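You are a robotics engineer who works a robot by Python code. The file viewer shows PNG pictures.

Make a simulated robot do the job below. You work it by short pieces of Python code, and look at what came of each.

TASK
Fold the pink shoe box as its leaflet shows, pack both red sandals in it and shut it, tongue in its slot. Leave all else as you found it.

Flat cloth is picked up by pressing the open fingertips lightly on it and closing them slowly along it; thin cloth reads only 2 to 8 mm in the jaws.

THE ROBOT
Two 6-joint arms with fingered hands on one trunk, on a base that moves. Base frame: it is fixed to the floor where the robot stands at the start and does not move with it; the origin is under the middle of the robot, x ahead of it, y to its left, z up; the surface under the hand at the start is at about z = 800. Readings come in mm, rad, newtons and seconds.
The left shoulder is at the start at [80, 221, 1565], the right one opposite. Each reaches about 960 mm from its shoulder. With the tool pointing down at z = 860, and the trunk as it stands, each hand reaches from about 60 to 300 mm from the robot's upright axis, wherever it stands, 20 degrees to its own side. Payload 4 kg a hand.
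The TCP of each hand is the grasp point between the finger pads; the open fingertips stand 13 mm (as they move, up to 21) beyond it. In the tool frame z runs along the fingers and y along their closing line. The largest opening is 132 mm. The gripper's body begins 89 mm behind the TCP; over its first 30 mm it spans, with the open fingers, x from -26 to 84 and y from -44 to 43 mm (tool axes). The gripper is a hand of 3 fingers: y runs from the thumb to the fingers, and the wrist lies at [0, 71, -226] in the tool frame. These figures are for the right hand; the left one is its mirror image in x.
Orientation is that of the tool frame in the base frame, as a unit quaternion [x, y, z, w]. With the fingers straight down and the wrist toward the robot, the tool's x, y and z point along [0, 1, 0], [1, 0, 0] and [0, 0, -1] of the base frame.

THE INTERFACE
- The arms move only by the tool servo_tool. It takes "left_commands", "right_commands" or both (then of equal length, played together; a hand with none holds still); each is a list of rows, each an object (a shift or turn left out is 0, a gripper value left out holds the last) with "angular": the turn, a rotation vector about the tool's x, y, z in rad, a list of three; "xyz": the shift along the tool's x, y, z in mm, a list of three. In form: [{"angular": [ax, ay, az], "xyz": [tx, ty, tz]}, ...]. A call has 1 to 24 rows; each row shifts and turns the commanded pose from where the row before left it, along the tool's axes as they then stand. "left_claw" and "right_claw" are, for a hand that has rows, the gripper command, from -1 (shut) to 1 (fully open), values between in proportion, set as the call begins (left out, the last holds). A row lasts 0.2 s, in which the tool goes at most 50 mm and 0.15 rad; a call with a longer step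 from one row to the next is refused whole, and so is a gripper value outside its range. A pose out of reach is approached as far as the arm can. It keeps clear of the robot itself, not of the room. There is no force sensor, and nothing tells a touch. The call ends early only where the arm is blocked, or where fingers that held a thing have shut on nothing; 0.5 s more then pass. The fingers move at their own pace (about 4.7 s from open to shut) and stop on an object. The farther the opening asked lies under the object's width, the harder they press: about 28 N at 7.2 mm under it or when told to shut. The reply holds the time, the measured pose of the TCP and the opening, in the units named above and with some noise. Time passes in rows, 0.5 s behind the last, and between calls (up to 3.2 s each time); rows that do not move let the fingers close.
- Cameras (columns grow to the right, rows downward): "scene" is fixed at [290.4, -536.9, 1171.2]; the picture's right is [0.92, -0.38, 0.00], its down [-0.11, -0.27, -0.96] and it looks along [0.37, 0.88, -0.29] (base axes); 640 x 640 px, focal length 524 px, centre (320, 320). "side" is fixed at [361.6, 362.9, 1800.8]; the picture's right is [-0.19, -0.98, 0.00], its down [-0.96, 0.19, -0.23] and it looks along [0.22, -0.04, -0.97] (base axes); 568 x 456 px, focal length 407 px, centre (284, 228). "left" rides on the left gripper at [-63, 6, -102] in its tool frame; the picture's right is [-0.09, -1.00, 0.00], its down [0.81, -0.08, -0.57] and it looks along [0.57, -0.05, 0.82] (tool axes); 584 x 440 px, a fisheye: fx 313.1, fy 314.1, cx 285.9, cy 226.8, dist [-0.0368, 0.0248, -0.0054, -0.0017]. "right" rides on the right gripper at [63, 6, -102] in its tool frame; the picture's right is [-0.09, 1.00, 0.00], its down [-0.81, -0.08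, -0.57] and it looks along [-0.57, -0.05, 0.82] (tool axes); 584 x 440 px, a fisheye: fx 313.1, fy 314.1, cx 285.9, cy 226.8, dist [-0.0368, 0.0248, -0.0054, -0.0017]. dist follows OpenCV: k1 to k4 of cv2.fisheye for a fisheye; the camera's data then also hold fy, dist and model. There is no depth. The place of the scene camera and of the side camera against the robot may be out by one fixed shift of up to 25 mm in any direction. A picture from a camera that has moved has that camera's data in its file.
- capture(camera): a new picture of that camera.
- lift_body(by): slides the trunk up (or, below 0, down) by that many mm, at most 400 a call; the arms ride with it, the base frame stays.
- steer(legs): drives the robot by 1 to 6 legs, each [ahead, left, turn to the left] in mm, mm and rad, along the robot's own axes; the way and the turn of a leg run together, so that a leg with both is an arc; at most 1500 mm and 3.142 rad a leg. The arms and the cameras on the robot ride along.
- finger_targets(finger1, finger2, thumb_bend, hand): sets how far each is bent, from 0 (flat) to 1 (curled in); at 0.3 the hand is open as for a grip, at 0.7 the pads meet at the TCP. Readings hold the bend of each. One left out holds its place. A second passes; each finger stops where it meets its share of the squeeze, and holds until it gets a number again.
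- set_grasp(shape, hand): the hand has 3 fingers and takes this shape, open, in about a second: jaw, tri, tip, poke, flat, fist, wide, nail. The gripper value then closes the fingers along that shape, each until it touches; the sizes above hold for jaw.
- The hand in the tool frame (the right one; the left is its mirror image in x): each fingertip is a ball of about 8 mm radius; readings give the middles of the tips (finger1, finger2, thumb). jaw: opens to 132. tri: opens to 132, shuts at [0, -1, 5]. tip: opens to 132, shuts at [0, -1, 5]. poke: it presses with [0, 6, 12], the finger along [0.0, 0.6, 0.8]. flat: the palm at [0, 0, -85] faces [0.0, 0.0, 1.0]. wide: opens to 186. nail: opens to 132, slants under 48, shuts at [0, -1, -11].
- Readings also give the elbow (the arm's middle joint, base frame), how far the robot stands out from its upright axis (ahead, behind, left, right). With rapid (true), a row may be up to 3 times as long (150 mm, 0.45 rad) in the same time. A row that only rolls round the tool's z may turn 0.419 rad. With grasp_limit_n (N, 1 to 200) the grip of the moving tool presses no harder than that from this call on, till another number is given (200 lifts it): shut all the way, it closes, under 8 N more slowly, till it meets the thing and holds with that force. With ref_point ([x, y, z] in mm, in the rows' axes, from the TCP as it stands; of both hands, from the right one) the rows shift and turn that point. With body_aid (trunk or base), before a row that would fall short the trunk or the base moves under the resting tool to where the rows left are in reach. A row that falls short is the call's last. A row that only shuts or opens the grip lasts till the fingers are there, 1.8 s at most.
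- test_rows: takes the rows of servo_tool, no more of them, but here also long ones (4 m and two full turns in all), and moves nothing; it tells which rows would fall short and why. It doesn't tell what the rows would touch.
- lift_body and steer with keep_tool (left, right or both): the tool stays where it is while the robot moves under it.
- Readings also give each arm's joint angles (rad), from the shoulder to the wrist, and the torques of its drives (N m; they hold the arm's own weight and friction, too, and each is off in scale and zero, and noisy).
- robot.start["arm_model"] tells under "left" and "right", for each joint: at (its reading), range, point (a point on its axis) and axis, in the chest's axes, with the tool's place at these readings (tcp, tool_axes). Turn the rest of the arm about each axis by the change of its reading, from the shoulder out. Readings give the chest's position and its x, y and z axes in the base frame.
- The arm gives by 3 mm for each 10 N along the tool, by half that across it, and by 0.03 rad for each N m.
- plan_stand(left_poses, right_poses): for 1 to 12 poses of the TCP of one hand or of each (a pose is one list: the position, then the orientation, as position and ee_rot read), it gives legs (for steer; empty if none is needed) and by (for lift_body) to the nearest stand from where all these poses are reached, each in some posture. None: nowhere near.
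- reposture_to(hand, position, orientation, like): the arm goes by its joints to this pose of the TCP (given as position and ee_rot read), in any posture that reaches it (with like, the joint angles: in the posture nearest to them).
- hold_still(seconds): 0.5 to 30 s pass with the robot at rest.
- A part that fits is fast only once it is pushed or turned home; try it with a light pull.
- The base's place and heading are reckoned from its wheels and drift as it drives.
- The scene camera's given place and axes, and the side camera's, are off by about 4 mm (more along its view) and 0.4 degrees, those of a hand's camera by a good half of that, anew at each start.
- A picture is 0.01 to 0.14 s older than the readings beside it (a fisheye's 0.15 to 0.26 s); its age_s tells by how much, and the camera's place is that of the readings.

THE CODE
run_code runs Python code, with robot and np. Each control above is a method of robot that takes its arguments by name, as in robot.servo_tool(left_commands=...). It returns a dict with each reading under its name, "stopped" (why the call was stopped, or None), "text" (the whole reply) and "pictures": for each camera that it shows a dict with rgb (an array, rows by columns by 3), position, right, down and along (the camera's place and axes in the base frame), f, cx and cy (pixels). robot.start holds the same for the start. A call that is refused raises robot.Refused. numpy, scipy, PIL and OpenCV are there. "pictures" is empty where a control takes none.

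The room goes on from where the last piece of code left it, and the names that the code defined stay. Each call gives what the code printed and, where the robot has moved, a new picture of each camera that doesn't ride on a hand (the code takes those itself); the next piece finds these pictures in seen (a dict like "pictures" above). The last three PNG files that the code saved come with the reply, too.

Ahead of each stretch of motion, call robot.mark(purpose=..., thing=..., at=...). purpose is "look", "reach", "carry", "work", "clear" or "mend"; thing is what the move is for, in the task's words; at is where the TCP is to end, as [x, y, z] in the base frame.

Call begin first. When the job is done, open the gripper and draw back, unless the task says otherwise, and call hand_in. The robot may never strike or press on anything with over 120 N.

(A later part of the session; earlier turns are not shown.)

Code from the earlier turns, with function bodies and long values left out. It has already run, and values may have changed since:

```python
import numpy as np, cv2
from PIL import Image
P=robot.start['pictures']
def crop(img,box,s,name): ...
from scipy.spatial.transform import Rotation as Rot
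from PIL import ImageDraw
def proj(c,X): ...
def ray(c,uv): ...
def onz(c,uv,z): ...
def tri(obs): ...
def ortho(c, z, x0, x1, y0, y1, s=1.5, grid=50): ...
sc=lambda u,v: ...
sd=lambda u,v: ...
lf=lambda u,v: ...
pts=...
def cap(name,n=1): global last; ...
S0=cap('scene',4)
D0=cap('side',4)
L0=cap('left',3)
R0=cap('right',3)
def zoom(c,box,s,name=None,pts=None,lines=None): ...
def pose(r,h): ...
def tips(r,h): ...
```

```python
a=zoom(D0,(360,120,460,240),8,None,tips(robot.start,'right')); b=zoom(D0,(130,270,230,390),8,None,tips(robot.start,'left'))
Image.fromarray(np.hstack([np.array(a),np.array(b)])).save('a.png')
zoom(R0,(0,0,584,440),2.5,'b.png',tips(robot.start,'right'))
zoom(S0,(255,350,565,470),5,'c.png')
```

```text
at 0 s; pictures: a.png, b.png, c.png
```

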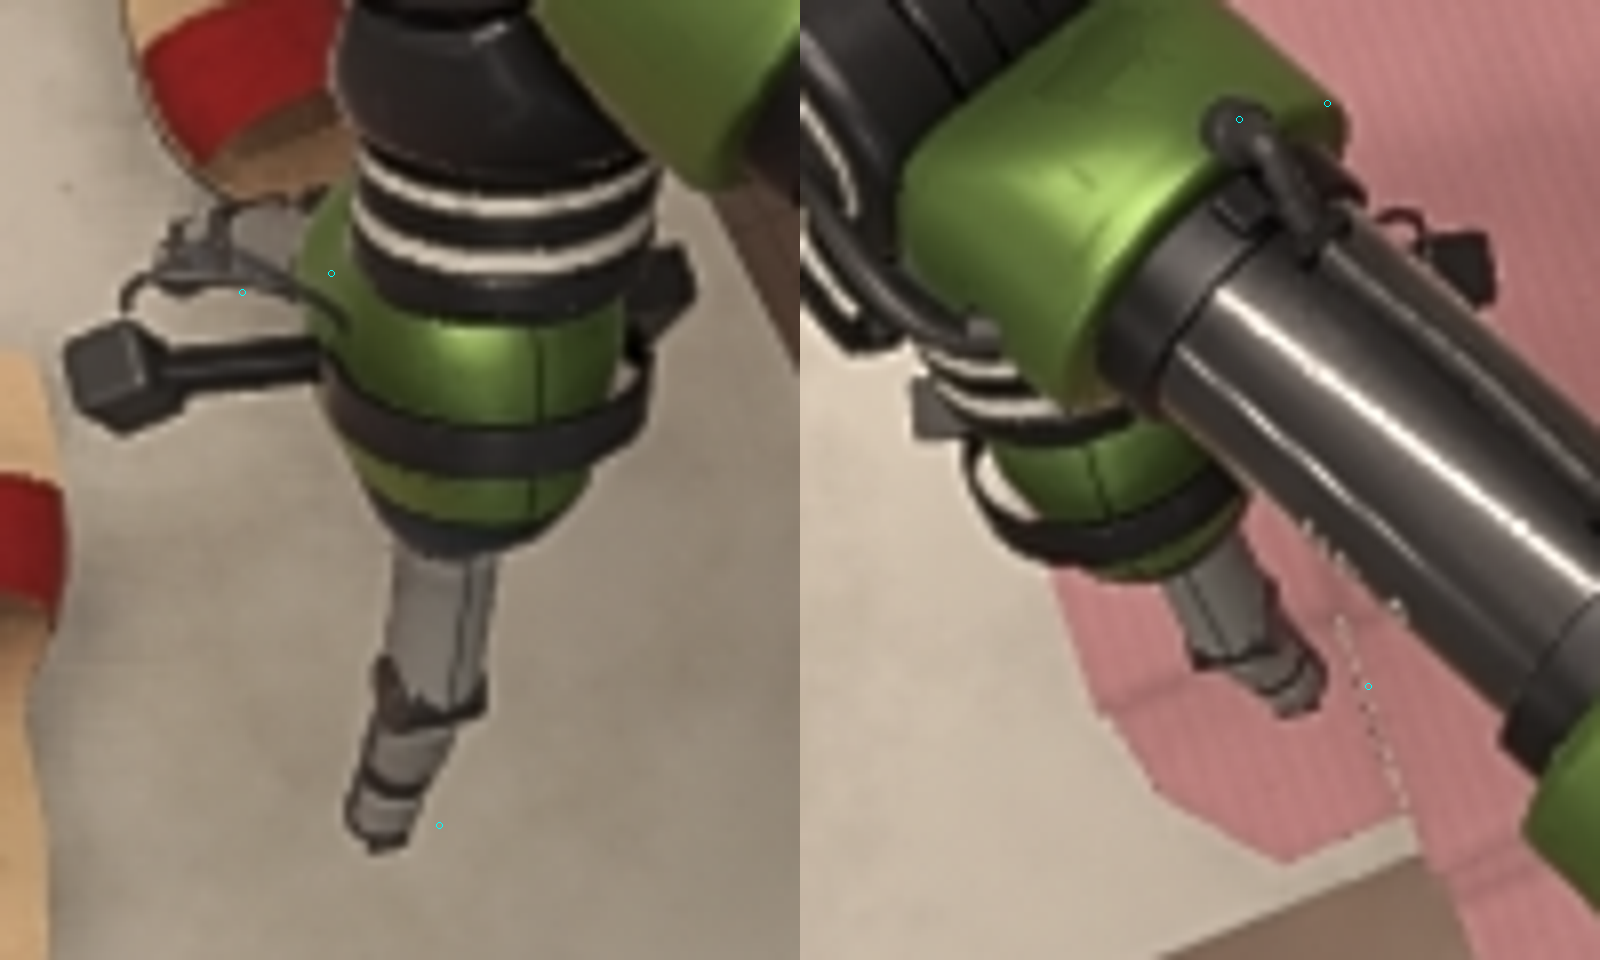

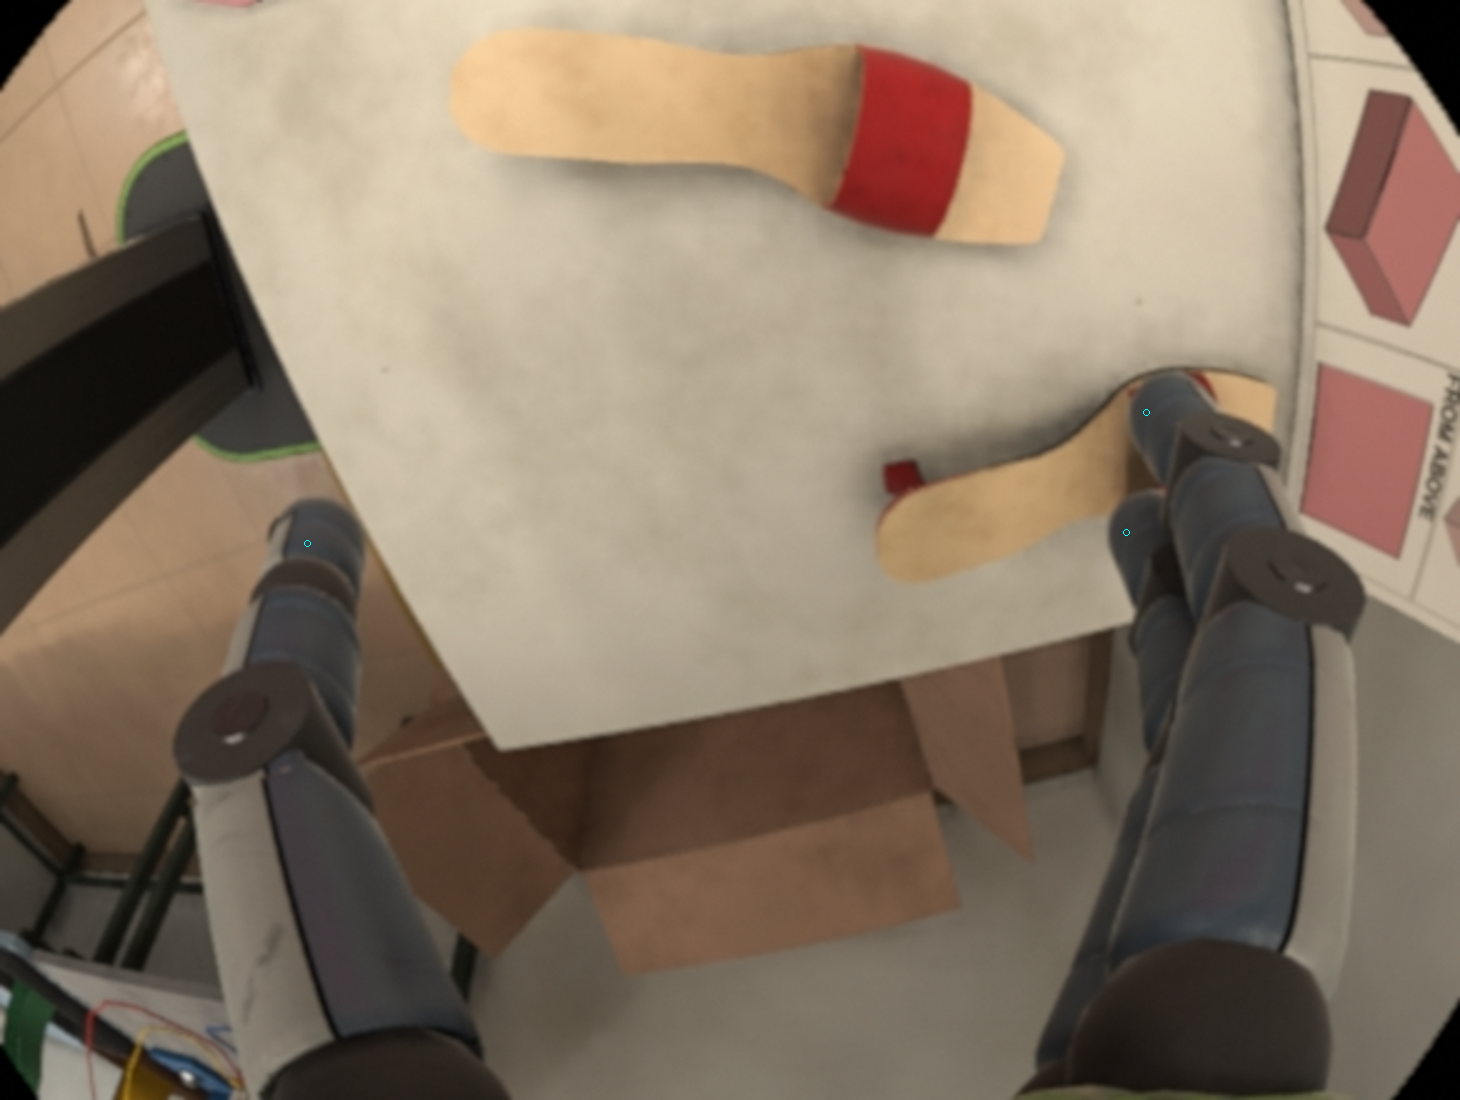

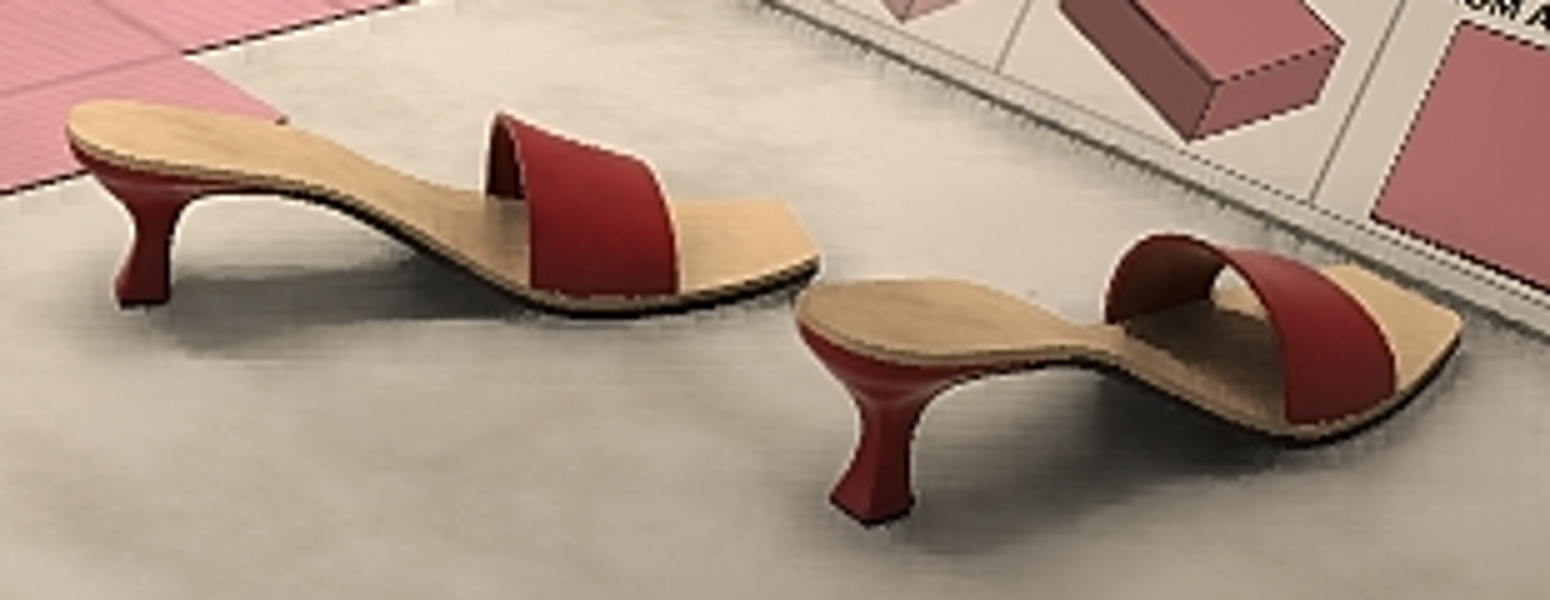

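```python
from scipy.optimize import least_squares
def px(box,s): return lambda U,V:(box[0]+U/s-0.5,box[1]+V/s-0.5)
sc=px((50,280),4); sd=px((110,120),4); hf=px((0,0),2.5); sR=px((260,40),4.5); sL=px((110,130),6); dR=px((360,120),8); dL=px((130-100,270),8); ss=px((255,350),5)
def adj(c,dp,dr):
    c=dict(c); R=Rot.from_rotvec(dr).as_matrix(); c['position']=c['position']+dp
    for k in('right','down','along'): c[k]=R@c[k]
    return c
tR=tips(robot.start,'right'); tL=tips(robot.start,'left')
known=[('S',tR[2],sR(133,1092)),('S',tR[1],sR(607,1057)),('S',tR[0],sR(568,1046)),('S',tL[2],sL(139,922)),('S',tL[0],sL(590,892)),('D',tR[2],dR(380,810)),('D',tL[2],dL(1296,680)),
 ('L',tL[2],hf(1142,538)),('L',tL[0],hf(277,406)),('L',tL[1],hf(302,526)),('R',tR[2],hf(320,540)),('R',tR[0],hf(1171,412)),('R',tR[1],hf(1146,530))]
# blank model: params W(half),D,Hs,Hb,Ll,Wl(half lid),Lin(end of inner),Win
def blankpts(q):
    W,D,Hs,Hb,Ll,Wl,Lin,Win=q
    return {'lidL':(D+Hb+Ll,Wl),'lidR':(D+Hb+Ll,-Wl),'RsideBack':(D,-W-Hs),'LsideBack':(D,W+Hs),'Rfc':(0,-W),'Lfc':(0,W),'Rin':(-Lin,-Win),'Lin':(-Lin,Win),'LsideFront':(0,W+Hs),'RsideFront':(0,-W-Hs),'Rbc':(D,-Wl),'Lbc':(D,Wl),'Rb2':(D+Hb,-Wl),'Lb2':(D+Hb,Wl)}
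obs={'lidL':[('S',sc(1120,108)),('D',sd(104,204))],'lidR':[('S',sc(1403,216)),('D',sd(496,54))],
'RsideBack':[('S',sc(1049,373)),('D',sd(767,388))],'Rbc':[('S',sc(966,321)),('D',sd(655,429))],
'Rfc':[('S',sc(562,415)),('D',sd(783,725))],'Rin':[('S',sc(162,505)),('D',sd(877,988))],
'Lin':[('S',sc(51,303)),('D',sd(458,1174)),('L',hf(1311,333))],'Lfc':[('S',sc(380,240)),('D',sd(350,908)),('L',hf(919,353))],
'LsideBack':[('S',sc(670,148)),('L',hf(401,592))],'Lbc':[('S',sc(722,180)),('L',hf(339,420))],
'LsideFront':[('S',sc(343,204)),('D',sd(232,959)),('L',hf(914,548))],'RsideFront':[('S',sc(634,481)),('D',sd(893,680))],
'Rb2':[('D',sd(608,321))],'Lb2':[('D',sd(204,479)),('S',sc(848,157))]}
free={'tFL':([240,760,800],[('S',sc(162,162)),('D',sd(22,1172)),('L',hf(1021,779))]),'tFR':([414,-215,800],[('S',(303.5,613.5)),('D',(503.5,256.5)),('R',hf(500,750))]),
's1toeR':([720,75,815],[('S',ss(819,256)),('R',hf(1040,242))]),'s1toeL':([725,110,815],[('S',ss(783,201)),('R',hf(1063,148))]),
's2toeL':([860,0,815],[('S',ss(1360,265)),('R',hf(1274,384))]),
'leaf1':([900,50,820],[('S',ss(1373,214)),('R',hf(1321,362))]),'leaf2':([930,50,860],[('S',ss(1459,21)),('R',hf(1434,405))]),'leaf3':([900,120,820],[('S',ss(1191,140)),('R',hf(1326,231))])}
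base={'S':S0,'D':D0,'L':L0,'R':R0}
def unpack(x):
    sh=x[:3]; C={}
    for i,k in enumerate('SDLR'):
        C[k]=adj(base[k],x[3+6*i:6+6*i]+(sh if k in 'SD' else 0),x[6+6*i:9+6*i]/1000)
    return C,x[27:31],x[31:39],x[39:].reshape(-1,3)
def res(x):
    C,bp,q,F=unpack(x); r=list(x[:3]/20)
    for i,k in enumerate('SDLR'):
        s=1 if k in'SD' else .55
        r+=list(x[3+6*i:6+6*i]/(3*s))+list(x[6+6*i:9+6*i]/(5*s))
    for k,X,uv in known: r+=list((proj(C[k],X)-uv)/(0.8 if k in'SD' else 3))
    B=blankpts(q); a=np.radians(bp[3])
    for n,o in obs.items():
        u,v=B[n]; X=np.array([bp[0]+u*np.cos(a)-v*np.sin(a),bp[1]+u*np.sin(a)+v*np.cos(a),bp[2]])
        for k,uv in o: r+=list((proj(C[k],X)-uv)/(0.5 if k in'SD' else 1))
    for (n,(x0,o)),X in zip(free.items(),F):
        for k,uv in o: r+=list((proj(C[k],X)-uv)/1.2)
        if n[0]=='t': r.append((X[2]-bp[2]+3)/1.5)
    return np.array(r)
x0=np.r_[np.zeros(27),370,425,802,11,138,200,75,77,200,137,160,131,np.array([v[0] for v in free.values()],float).ravel()]
sol=least_squares(res,x0,loss='soft_l1'); C,bp,q,F=unpack(sol.x)
sig=np.sqrt(np.diag(np.linalg.inv(sol.jac.T@sol.jac)))
print(sol.x[:3]); print(sol.x[3:27].reshape(4,6)); print(bp,sig[27:31],q); print(F); print(np.std(sol.fun),np.abs(sol.fun).max())
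CAL=sol.x.copy()
```

```text
[ -3.4 -16.5  -6.8]
[[ 0.6 -0.8 -1.  -1.8  2.2  1.6]
 [-0.7  0.5  0.8 -0.7  1.4 -0.5]
 [-0.9  2.6 -1.8  0.  -0.6 -0.7]
 [-3.2 -0.7 -1.  -0.2  0.9  0.4]]
[370.6 421.7 800.8  11.3] [0.8 0.9 1.  0.1] [137.6 196.8  74.   80.1 198.4 136.  159.9 130.1]
[[ 236.2  761.3  798.1]
 [ 408.2 -223.4  796.7]
 [ 708.2   67.   809.6]
 [ 719.2  108.1  808.1]
 [ 856.6    0.3  806.9]
 [ 878.8   17.4  814.4]
 [ 910.2   22.5  873.7]
 [ 865.8   86.2  814.8]]
0.5482693029847645 2.1207644628635762
at 0 s; pictures: none, as the robot has not moved
```

```python
def fix(c,name):
    if name in('scene','side'):
        i=0 if name=='scene' else 1
        return adj(c,CAL[:3]+CAL[3+6*i:6+6*i],CAL[6+6*i:9+6*i]/1000)
    return c
def frame(x,y,z,deg):
    T=np.eye(4); T[:3,:3]=Rot.from_euler('z',deg,degrees=True).as_matrix(); T[:3,3]=[x,y,z]; return T
def tf(T,p): return np.asarray(p,float)@T[:3,:3].T+T[:3,3]
B0=frame(370.6,421.7,798.5,11.3)
def orthoB(c,T,w,u0,u1,v0,v1,s=3,grid=20):
    us=u1-(np.arange(int((u1-u0)*s))+.5)/s; vs=v1-(np.arange(int((v1-v0)*s))+.5)/s
    U,V=np.meshgrid(us,vs,indexing='ij')
    uv=proj(c,tf(T,np.stack([U,V,np.full_like(U,w)],-1))).astype(np.float32)
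    im=Image.fromarray(cv2.remap(c['rgb'],uv[...,0],uv[...,1],cv2.INTER_CUBIC)); d=ImageDraw.Draw(im)
    for x in range(int(np.ceil(u0/grid)*grid),int(u1),grid):
        d.text((2,(u1-x)*s-5),str(x),fill=(0,0,255))
        for y in range(int(np.ceil(v0/grid)*grid),int(v1),grid):
            a,b=(v1-y)*s,(u1-x)*s; d.line([a-2,b,a+2,b],fill=(0,0,255)); d.line([a,b-2,a,b+2],fill=(0,0,255))
    for y in range(int(np.ceil(v0/grid)*grid),int(v1),grid): d.text(((v1-y)*s-8,2),str(y),fill=(0,0,255))
    return im
orthoB(C['L'],B0,2.3,-180,40,0,240,5,10).save('a.png')
orthoB(C['D'],B0,2.3,-180,520,-240,240,2,20).save('b.png')
orthoB(C['S'],B0,2.3,-180,520,-240,240,2,20).save('c.png')
print(tf(np.linalg.inv(B0),F))
```

```text
[[ -65.2  359.3   -0.4]
 [ -89.6 -640.    -1.8]
 [ 261.6 -414.    11.1]
 [ 280.4 -375.9    9.6]
 [ 394.  -508.4    8.4]
 [ 419.1 -496.    15.9]
 [ 450.9 -497.2   75.2]
 [ 419.8 -426.    16.3]]
at 0 s; pictures: a.png, b.png, c.png
```

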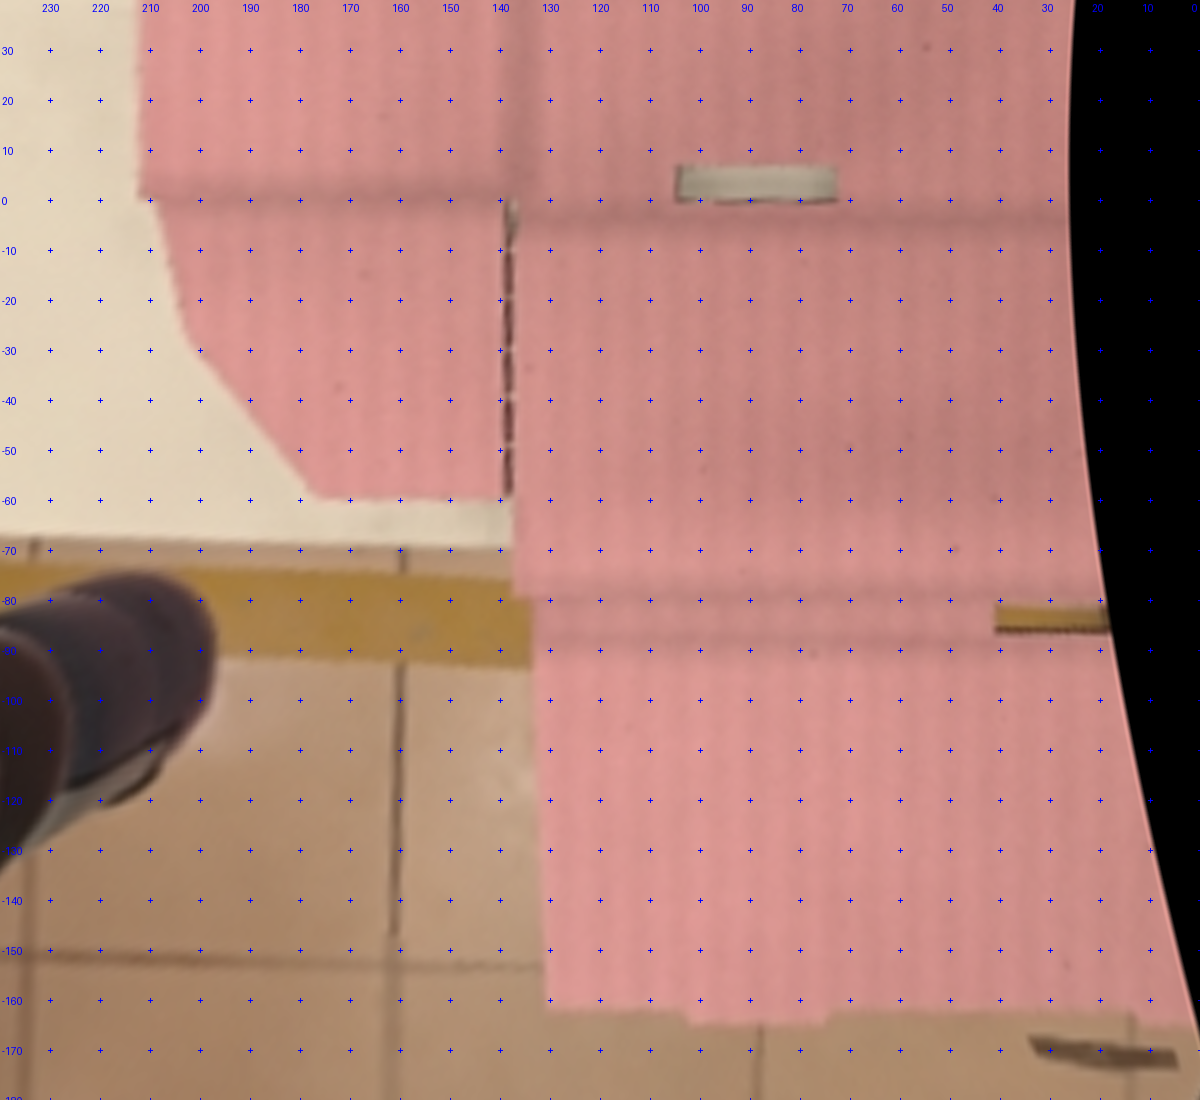

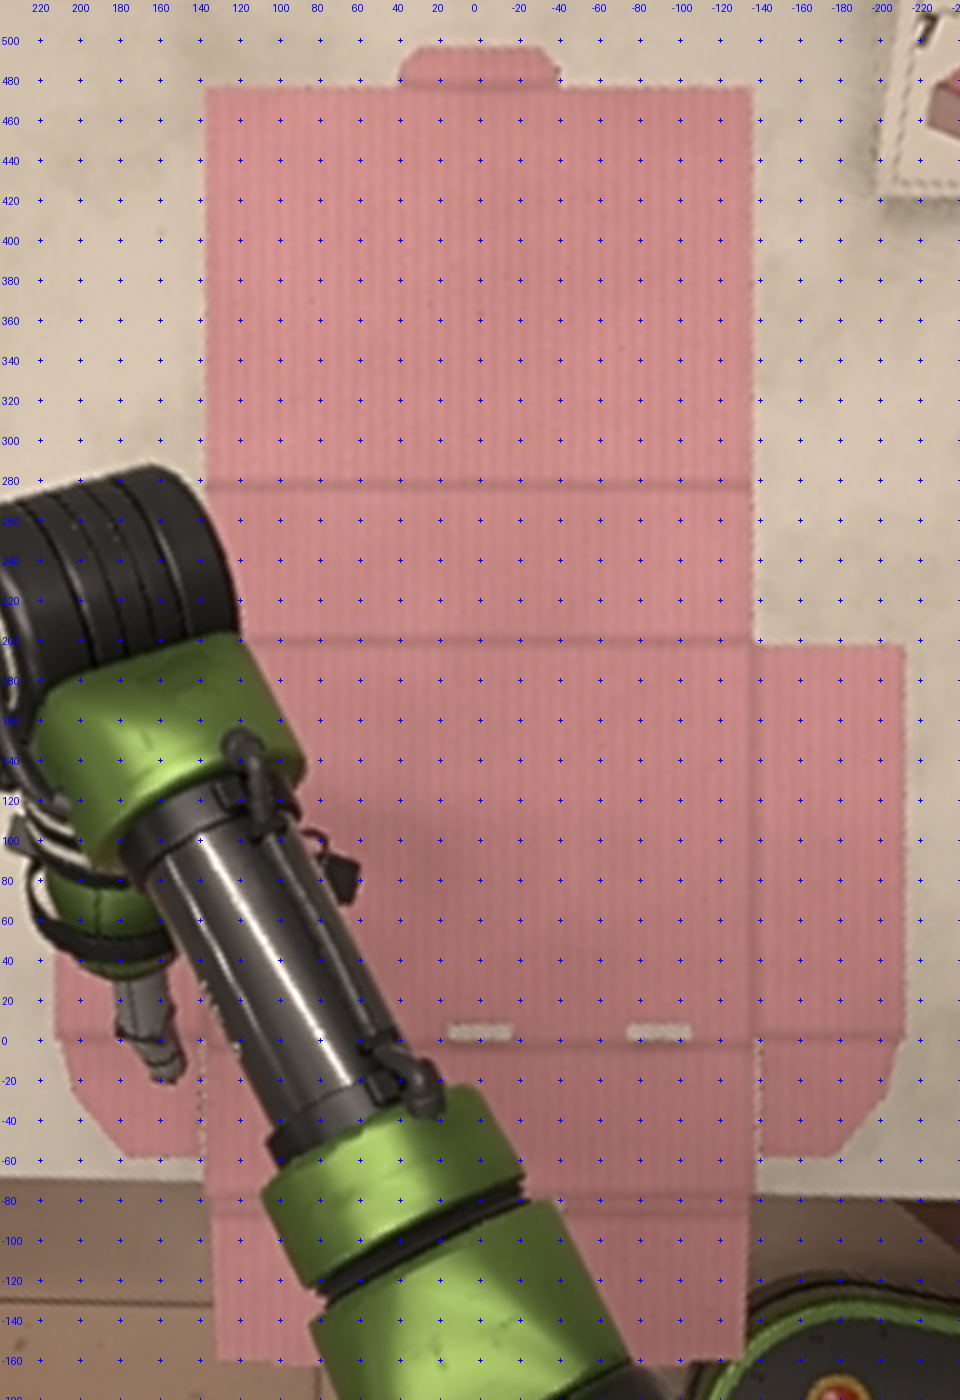

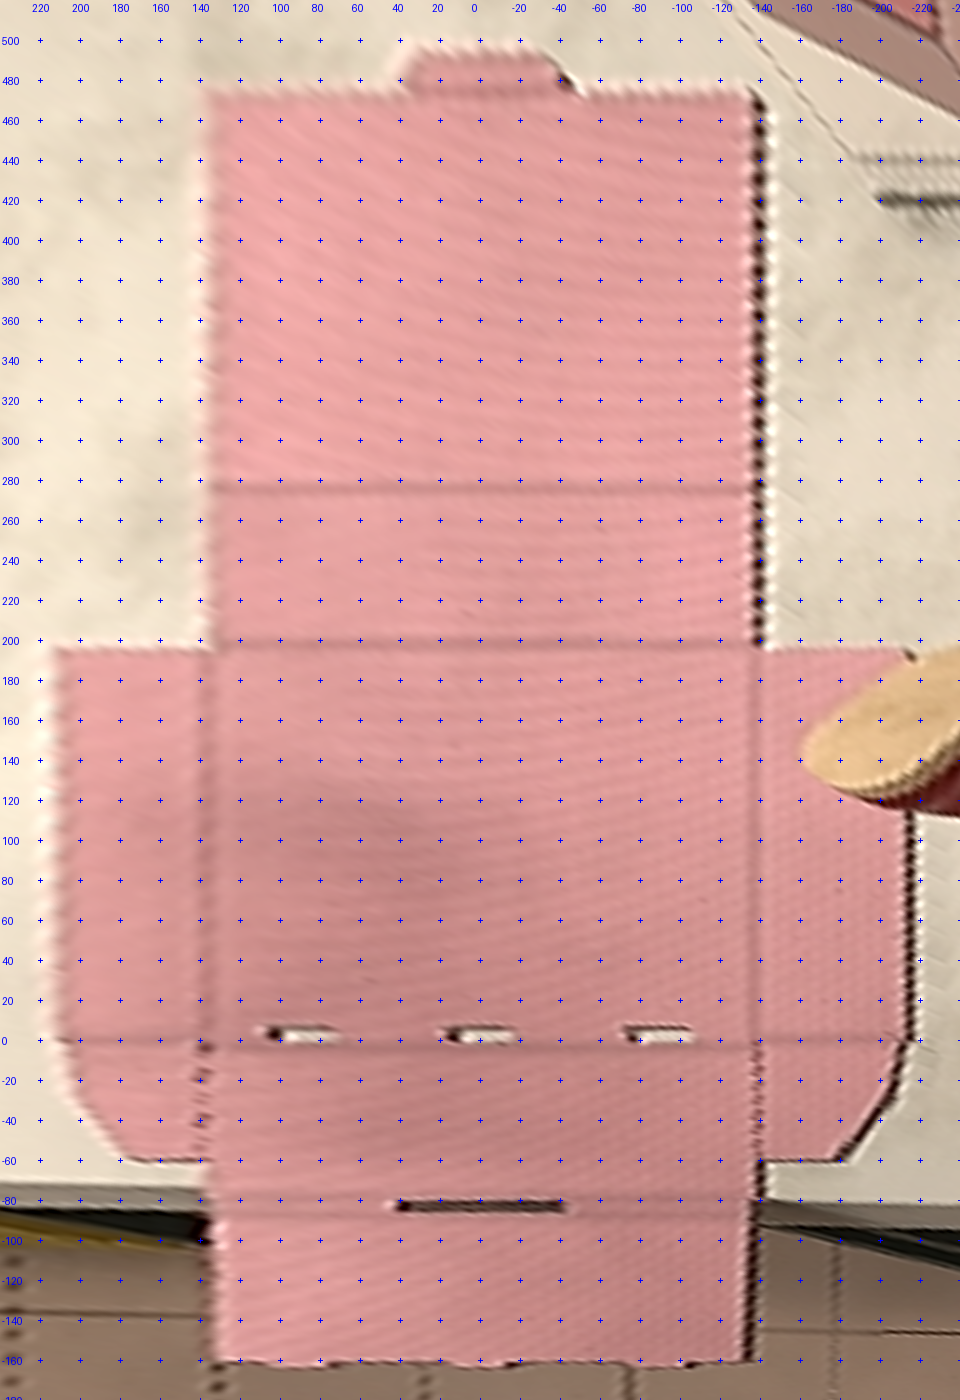

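```python
AM=robot.start['arm_model']
def rv(a,t):
    a=np.asarray(a,float); K=np.array([[0,-a[2],a[1]],[a[2],0,-a[0]],[-a[1],a[0],0]]); return np.eye(3)+np.sin(t)*K+(1-np.cos(t))*K@K
JI=[0,1,3,4,5,6]
MOD={h:dict(at=np.array(AM[h]['at'])[JI],rng=np.array(AM[h]['range'])[JI],pt=np.array(AM[h]['point'])[JI],ax=np.array([np.array(a)/np.linalg.norm(a) for a in np.array(AM[h]['axis'])[JI]]),tcp=np.array(AM[h]['tcp']),R=Rot.from_matrix(np.array(AM[h]['tool_axes']).T).as_matrix()) for h in AM}
def fk(h,q):
    m=MOD[h]; R=np.eye(3); t=np.zeros(3); ps=[];ax=[]
    for i in range(6):
        p=R@m['pt'][i]+t; a=R@m['ax'][i]; ps.append(p); ax.append(a)
        Q=rv(a,q[i]-m['at'][i]); R=Q@R; t=Q@(t-p)+p
    return R@m['tcp']+t,R@m['R'],np.array(ps),np.array(ax)
def ik(h,p,R,q0,n=40):
    q=np.array(q0,float)
    for _ in range(n):
        pp,RR,ps,ax=fk(h,q); e=np.r_[(p-pp)/300,Rot.from_matrix(R@RR.T).as_rotvec()]
        if np.abs(e).max()<1e-4: break
        J=np.vstack([np.cross(ax,pp-ps).T/300,ax.T]); dq=J.T@np.linalg.solve(J@J.T+1e-4*np.eye(6),e)
        q+=dq*min(1,0.3/np.abs(dq).max())
    return q,np.abs(e).max()
def chestT(r):
    T=np.eye(4); T[:3,:3]=Rot.from_matrix(np.array(r['chest axes']).T).as_matrix(); T[:3,3]=r['chest position']; return T
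def ori(yaw,tilt,roll=0):
    # tool down, y(thumb->fingers) along heading yaw; tilt>0 points the fingers toward that heading; roll leans sideways
    R0=np.array([[0,1,0],[1,0,0],[0,0,-1.]]).T
    return Rot.from_euler('z',yaw,degrees=True).as_matrix()@Rot.from_euler('x',roll,degrees=True).as_matrix()@Rot.from_euler('y',-tilt,degrees=True).as_matrix()@R0
for h in MOD:
    m=MOD[h]; print(h,np.linalg.norm(m['pt'][2]-m['pt'][1]),np.linalg.norm(m['pt'][4]-m['pt'][2]))
for uv in [(205,212),(258,388)]:
    print([onz(C['R'],hf(*uv),z) for z in (200,250,300)])
print([onz(C['D'],(395,329),z) for z in (200,250,300)],[onz(C['D'],(470,410),z) for z in (200,250,300)])
def chk(h,p,R,dist,zc,v0=0):
    # p in box frame (after the drag), robot axis dist before the front crease
    pc=np.array([p[0]+dist-5,p[1]-v0,p[2]+799-zc]); q=MOD[h]['at'].copy()
    p0,R0,_,_=fk(h,q); w=Rot.from_matrix(R@R0.T).as_rotvec()
    for s in np.linspace(0,1,8)[1:]:
        q,e=ik(h,p0+(pc-p0)*s,Rot.from_rotvec(w*s).as_matrix()@R0,q)
    mg=np.minimum(q-MOD[h]['rng'][:,0],MOD[h]['rng'][:,1]-q)
    return q,e,mg.min(),fk(h,q)[2]
TH=np.array([0,-43,11.]); FI=np.array([0,74,5.])
tests=[('right','side0',[0,-205,-12],ori(90,45),TH),('right','side1',[40,-115,55],ori(90,40),TH),('right','ear',[8,-100,28],ori(45,35),TH),
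('left','hold',[100,0,10],ori(-60,30),np.array([0,-75,4.])),('left','hold2',[150,90,10],ori(-60,30),np.array([0,-75,4.])),
('right','fr0',[-155,-30,-12],ori(0,30),FI),('right','fr1',[-10,-30,140],ori(0,25),FI),('right','fr2',[60,-30,85],ori(0,15),FI),('right','fr3',[0,-30,30],ori(0,0),np.zeros(3)),('right','fr3t',[0,-30,30],ori(0,12),np.zeros(3))]
np.set_printoptions(precision=2,suppress=True,linewidth=160)
for dist,zc in[(400,1566),(440,1540),(440,1480)]:
    print(dist,zc)
    for h,n,p,R,o in tests:
        q,e,mg,ps=chk(h,np.array(p)-R@o,R,dist,zc); print(' ',n,q,round(e,3),round(mg,2),ps[2].round(),ps[4].round())
```

```text
left 376.89755902632214 344.12958315146346
right 376.92190172501256 344.14772990679455
[array([-105. ,  125.1,  200. ]), array([-67.7, 125.5, 250. ]), array([-30.5, 125.8, 300. ])]
[array([ -99.5, -142.9,  200. ]), array([ -62.6, -127.9,  250. ]), array([ -25.7, -113. ,  300. ])]
[array([251.9, -64.4, 200. ]), array([255.2, -51.5, 250. ]), array([258.5, -38.6, 300. ])] [array([ -79.1, -259.5,  200. ]), array([ -65.5, -240.5,  250. ]), array([ -51.8, -221.5,  300. ])]
400 1566
  side0 [ 0.21 -0.05  1.26  0.09 -1.23 -1.82] 0.0 0.77 [  94. -227. -376.] [ 395. -292. -531.]
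  side1 [-0.12 -0.03  1.47 -0.   -1.44 -1.45] 0.0 0.57 [ 103. -220. -376.] [ 435. -180. -458.]
  ear [-0.3  -0.15  1.52 -0.04 -1.45 -0.48] 0.0 0.55 [  59. -228. -377.] [ 373. -130. -480.]
  hold [-0.5   0.38  0.85 -0.09 -1.38 -0.53] 0.0 0.63 [ 229.  137. -334.] [ 501.  -10. -485.]
  hold2 [-0.29  0.43  0.76 -0.12 -1.32 -0.72] 0.0 0.68 [ 259.  165. -324.] [ 551.   80. -485.]
  fr0 [-1.34 -0.3   1.32  0.2  -1.07  1.24] 0.0 0.52 [  60. -295. -370.] [ 122.  -30. -581.]
  fr1 [-0.75 -0.25  1.8   0.18 -1.74  0.76] 0.0 0.27 [  34. -262. -373.] [ 285.  -30. -419.]
  fr2 [-0.55 -0.    1.43  0.23 -1.8   0.56] 0.0 0.2 [ 108. -204. -375.] [ 392.  -30. -460.]
  fr3 [-0.46  0.25  0.96  0.3  -1.84  0.44] 0.0 0.17 [ 191. -166. -354.] [ 466.  -30. -511.]
  fr3t [-0.52  0.1   1.19  0.24 -1.72  0.5 ] 0.0 0.29 [ 141. -186. -369.] [ 417.  -30. -502.]
440 1540
  side0 [ 0.19  0.02  1.26  0.09 -1.31 -1.79] 0.0 0.7 [ 123. -232. -374.] [ 435. -292. -505.]
  side1 [-0.11  0.06  1.44 -0.   -1.51 -1.46] 0.0 0.5 [ 138. -216. -372.] [ 475. -180. -432.]
  ear [-0.27 -0.07  1.52 -0.04 -1.53 -0.51] 0.0 0.48 [  89. -219. -377.] [ 413. -130. -454.]
  hold [-0.46  0.47  0.77 -0.1  -1.4  -0.57] 0.0 0.61 [ 260.  128. -315.] [ 541.  -10. -459.]
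  hold2 [-0.26  0.55  0.64 -0.12 -1.32 -0.75] 0.0 0.61 [ 297.  159. -298.] [ 591.   80. -459.]
  fr0 [-1.16 -0.31  1.42  0.17 -1.19  1.08] 0.0 0.71 [  45. -295. -369.] [ 162.  -30. -555.]
  fr1 [-0.66 -0.18  1.81  0.17 -1.84  0.69] 0.0 0.17 [  53. -241. -376.] [ 325.  -30. -393.]
  fr2 [-0.5   0.08  1.42  0.21 -1.88  0.52] 0.0 0.13 [ 135. -191. -371.] [ 432.  -30. -434.]
  fr3 [-0.42  0.33  0.92  0.28 -1.89  0.42] 0.0 0.12 [ 220. -158. -342.] [ 506.  -30. -485.]
  fr3t [-0.47  0.17  1.17  0.22 -1.78  0.47] 0.0 0.22 [ 167. -177. -363.] [ 457.  -30. -476.]
440 1480
  side0 [ 0.19 -0.03  1.5   0.08 -1.49 -1.77] 0.0 0.51 [ 104. -228. -376.] [ 435. -292. -445.]
  side1 [-0.11  0.05  1.63 -0.   -1.68 -1.46] 0.0 0.32 [ 133. -217. -372.] [ 475. -180. -372.]
  ear [-0.27 -0.09  1.72 -0.04 -1.71 -0.52] 0.0 0.3 [  81. -221. -377.] [ 413. -130. -394.]
  hold [-0.46  0.4   1.08 -0.09 -1.62 -0.59] 0.0 0.38 [ 238.  139. -330.] [ 541.  -10. -399.]
  hold2 [-0.26  0.45  0.99 -0.12 -1.57 -0.78] 0.0 0.44 [ 267.  167. -320.] [ 591.   80. -399.]
  fr0 [-1.16 -0.39  1.67  0.17 -1.36  1.11] 0.0 0.65 [  34. -320. -362.] [ 162.  -30. -495.]
  fr1 [-0.66 -0.17  1.98  0.18 -2.01  0.72] 0.0 -0.0 [  55. -240. -376.] [ 325.  -30. -333.]
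  fr2 [-0.5   0.06  1.61  0.23 -2.05  0.56] 0.0 -0.05 [ 130. -194. -372.] [ 432.  -30. -374.]
  fr3 [-0.42  0.26  1.2   0.31 -2.1   0.49] 0.0 -0.09 [ 199. -168. -352.] [ 506.  -30. -425.]
  fr3t [-0.47  0.13  1.41  0.23 -1.97  0.51] 0.0 0.04 [ 153. -184. -367.] [ 457.  -30. -416.]
at 0 s; pictures: none, as the robot has not moved
```

```python
a=ortho(C['L'],0,-1200,600,-600,1800,0.33,200); b=ortho(C['R'],0,-1200,600,-600,1800,0.33,200); c=ortho(C['S'],0,-1200,600,-600,1800,0.33,200); d=ortho(C['D'],0,-1200,600,-600,1800,0.33,200)
Image.fromarray(np.vstack([np.hstack([np.array(a),np.array(b)]),np.hstack([np.array(c),np.array(d)])])).save('a.png')
print(tf(B0,[-500,-20,0]))
print(last.keys())
```

```text
[-115.79  304.11  798.5 ]
dict_keys(['stopped', 'text', 'taken', 'pictures'])
at 0 s; pictures: a.png
```

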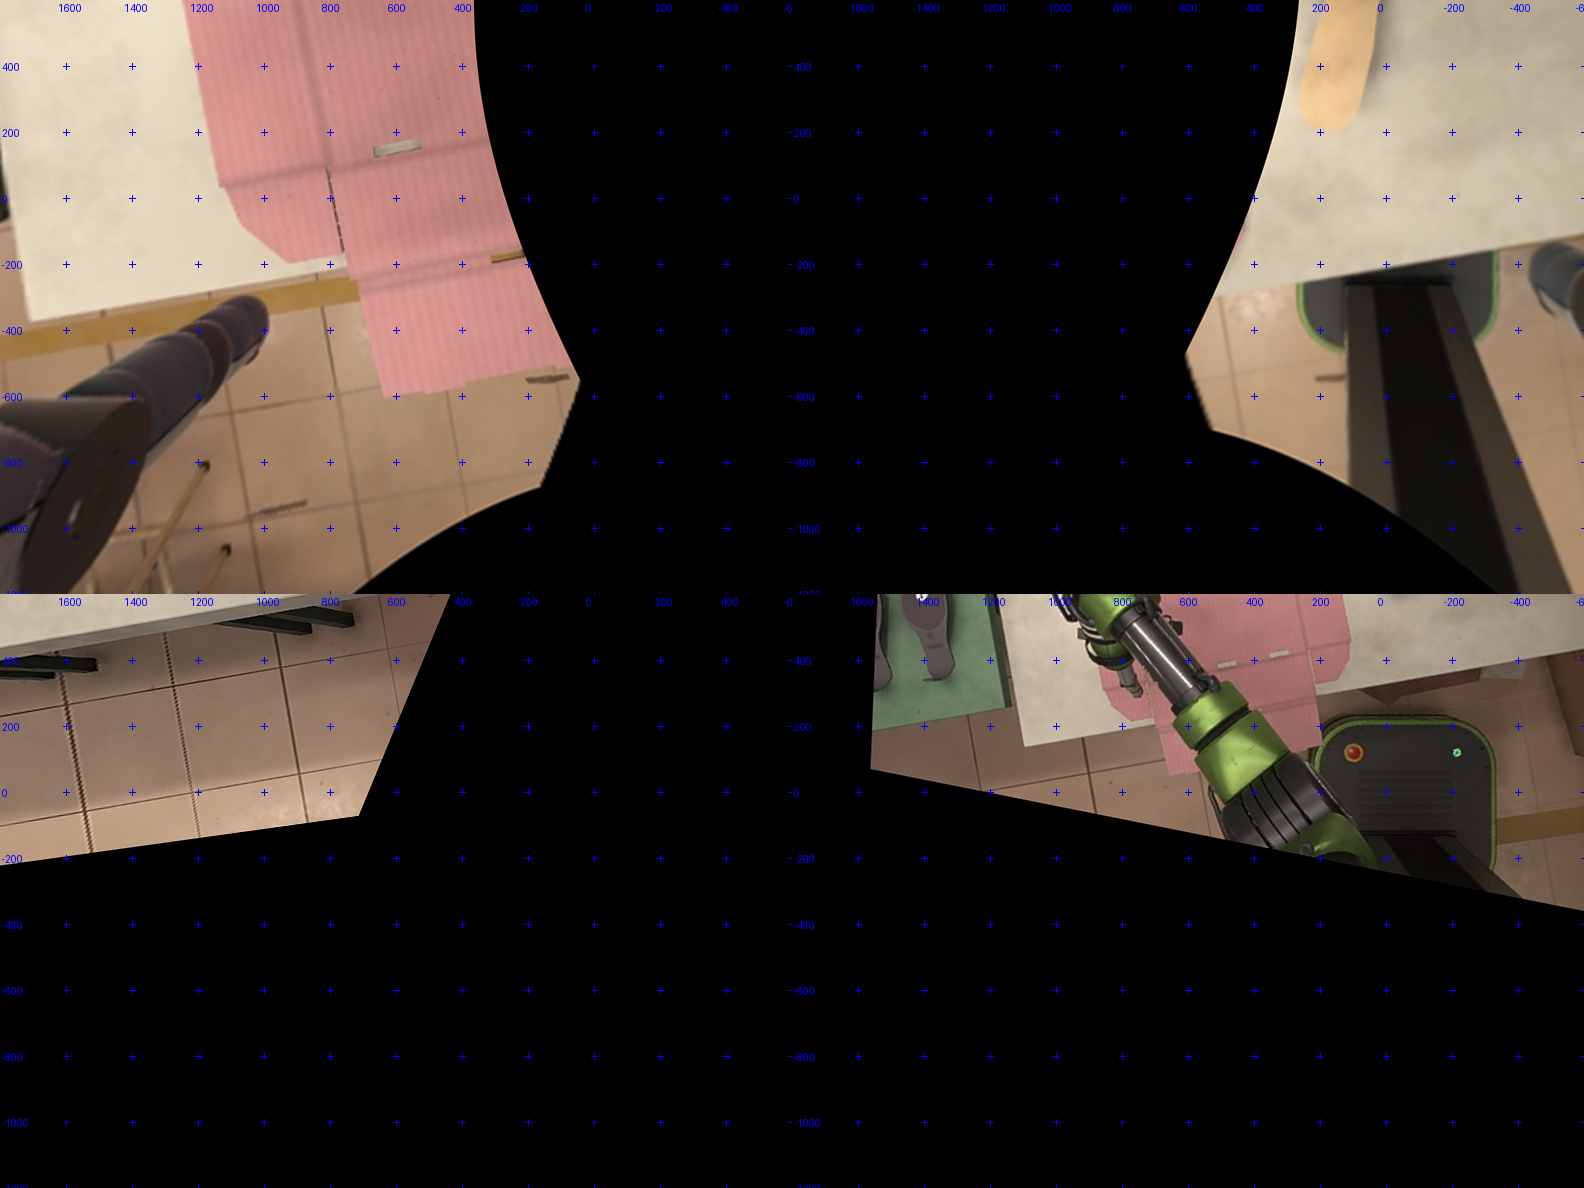

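```python
# hand camera corrections in tool axes
HC={}
for i,h in((2,'left'),(3,'right')):
    p,R=pose(robot.start,h); c=base['LR'[i-2]]; M=np.array([c['right'],c['down'],c['along']])
    HC[h]=(M@CAL[3+6*i:6+6*i],M@CAL[6+6*i:9+6*i]/1000)
DR=np.eye(4)  # floor frame -> odometry frame
def fix(c,name):
    if name in('scene','side'):
        i=0 if name=='scene' else 1
        c=adj(c,CAL[:3]+CAL[3+6*i:6+6*i],CAL[6+6*i:9+6*i]/1000)
        c['position']=tf(DR,c['position'])
        for k in('right','down','along'): c[k]=DR[:3,:3]@c[k]
        return c
    M=np.array([c['right'],c['down'],c['along']]).T
    return adj(c,M@HC[name][0],M@HC[name][1])
def look(name,n=2): return fix(cap(name,n),name)
th=np.radians(11.3); V=np.array([[np.sin(th),-(1-np.cos(th))],[1-np.cos(th),np.sin(th)]])/th
al=np.linalg.solve(V,[-116,304])
robot.mark(purpose='reach',thing='pink shoe box',at=[436,486,1017])
r=robot.steer(legs=[[float(al[0]),float(al[1]),float(th)]])
print(r['text'])
```

```text
time: 3.0
left_position: [189.4, 919.1, 932.0]
left_ee_rot: [0.64, 0.768, -0.002, 0.002]
left_grip_width: 132.0
left_shape: jaw
left_bend: [0.3, 0.3, 0.3]
left_fingertips: [[-11.7, 74.7, 5.0], [12.1, 75.0, 4.8], [-0.5, -75.0, 4.3]]
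left_joint angles: [0.684, 0.379, 0.0, 1.094, -0.463, -2.005, -0.764]
left_joint torques: [-1.07, 12.47, 0.89, 4.7, -0.44, -0.45, 0.08]
left_elbow: [37.9, 671.0, 1230.6]
right_position: [439.8, 482.5, 1019.6]
right_ee_rot: [0.64, 0.768, -0.001, 0.001]
right_grip_width: 131.7
right_shape: jaw
right_bend: [0.3, 0.3, 0.3]
right_fingertips: [[11.6, 73.3, 5.4], [-12.1, 73.6, 4.8], [0.1, -74.9, 4.1]]
right_joint angles: [-0.476, 0.833, 0.0, 0.571, 0.332, -2.021, 0.525]
right_joint torques: [0.98, 19.07, -0.02, 5.2, 0.11, -0.7, -0.06]
right_elbow: [245.2, 288.6, 1340.5]
trunk travel left (down, up): [-818.0, 22.0]
robot x, y, heading: [-113.9, 307.9, 0.18]
stands out: [712.0, 290.0, 602.0, 313.0]
chest position: [-110.2, 312.4, 1565.0]
chest axes: [[0.9838, 0.1794, -0.0027], [-0.1794, 0.9838, -0.0028], [0.0022, 0.0033, 1.0]]
at 3 s; pictures: scene, side
```

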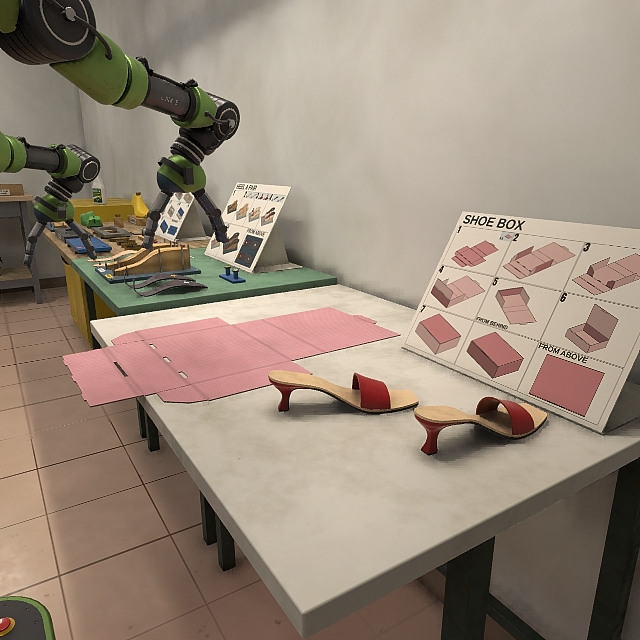

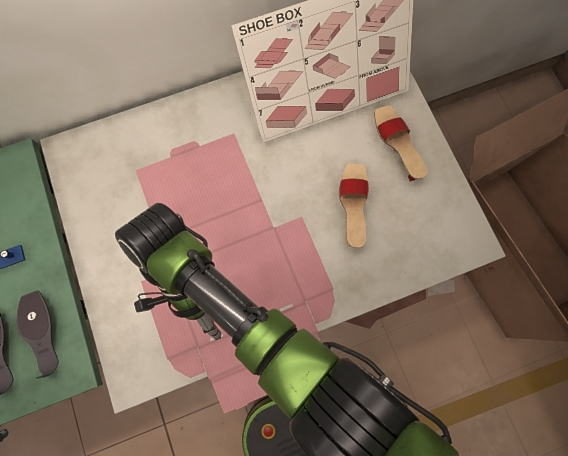

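```python
ST=r
def hinge(p,a,deg):
    T=np.eye(4); Q=rv(a,np.radians(deg)); T[:3,:3]=Q; p=np.array(p,float); T[:3,3]=p-Q@p; return T
def boxmodel(sl=0,sr=0,el=0,er=0,f=0,fa=0,fb=0,b=0,l=0,t=0,w=2.0,hw=1.0):
    M={}; P3=lambda L:np.array([[u,v,w] for u,v in L],float)
    M['base']=P3([(-3.5,-136.5),(199,-136.5),(199,136.5),(-3.5,136.5)])
    for i,v in enumerate((-88.5,0,88.5)): M['slot%d'%i]=P3([(0,v-16),(7,v-16),(7,v+16),(0,v+16)])
    for s,n,a,e in((1,'L',sl,el),(-1,'R',sr,er)):
        T=hinge([0,s*136.5,hw],[s,0,0],a)
        M['side'+n]=tf(T,P3([(1,s*136.5),(197,s*136.5),(197,s*212),(1,s*212)]))
        M['ear'+n]=tf(T@hinge([1,0,hw],[0,1,0],e),P3([(1,s*139),(1,s*209),(-29,s*202),(-59,s*177),(-59,s*139)]))
    T=hinge([-3.5,0,hw],[0,1,0],f); M['front']=tf(T,P3([(-3.5,-137),(-3.5,137),(-78.5,137),(-78.5,-137)]))
    T=T@hinge([-78.5,0,hw],[0,1,0],fa); M['strip']=tf(T,P3([(-78.5,-133.5),(-78.5,133.5),(-87.5,133.5),(-87.5,-133.5)])); M['slotT']=tf(T,P3([(-80.5,-41),(-80.5,41),(-86,41),(-86,-41)]))
    T=T@hinge([-87.5,0,hw],[0,1,0],fb); M['inner']=tf(T,P3([(-87.5,-133.5),(-87.5,133.5),(-161,130.5),(-161,-130.5)]))
    T=hinge([199,0,hw],[0,-1,0],b); M['back']=tf(T,P3([(199,-136.5),(199,136.5),(276.5,136.5),(276.5,-136.5)]))
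    T=T@hinge([276.5,0,hw],[0,-1,0],l); M['lid']=tf(T,P3([(276.5,-136.5),(276.5,136.5),(476,136.5),(476,-136.5)]))
    T=T@hinge([476,0,hw],[0,-1,0],t); M['tongue']=tf(T,P3([(476,-39),(476,39),(486,39),(496,30),(496,-30),(486,-39)]))
    return M
def wire(T,**k): return [tf(T,np.vstack([p,p[:1]])) for p in boxmodel(**k).values()]
R1=look('right',3); L1=look('left',3); S1=look('scene',3); D1=look('side',4)
zoom(R1,(0,0,584,440),2.5,'a.png',tips(ST,'right'),wire(B0,w=2.3))
zoom(L1,(0,0,584,440),2,'b.png',list(tips(ST,'left'))+[F[0]],wire(B0,w=2.3))
zoom(S1,(0,150,260,290),6,'c.png',list(tips(ST,'left'))+list(tips(ST,'right')))
```

```text
at 3 s; pictures: a.png, b.png, c.png
```

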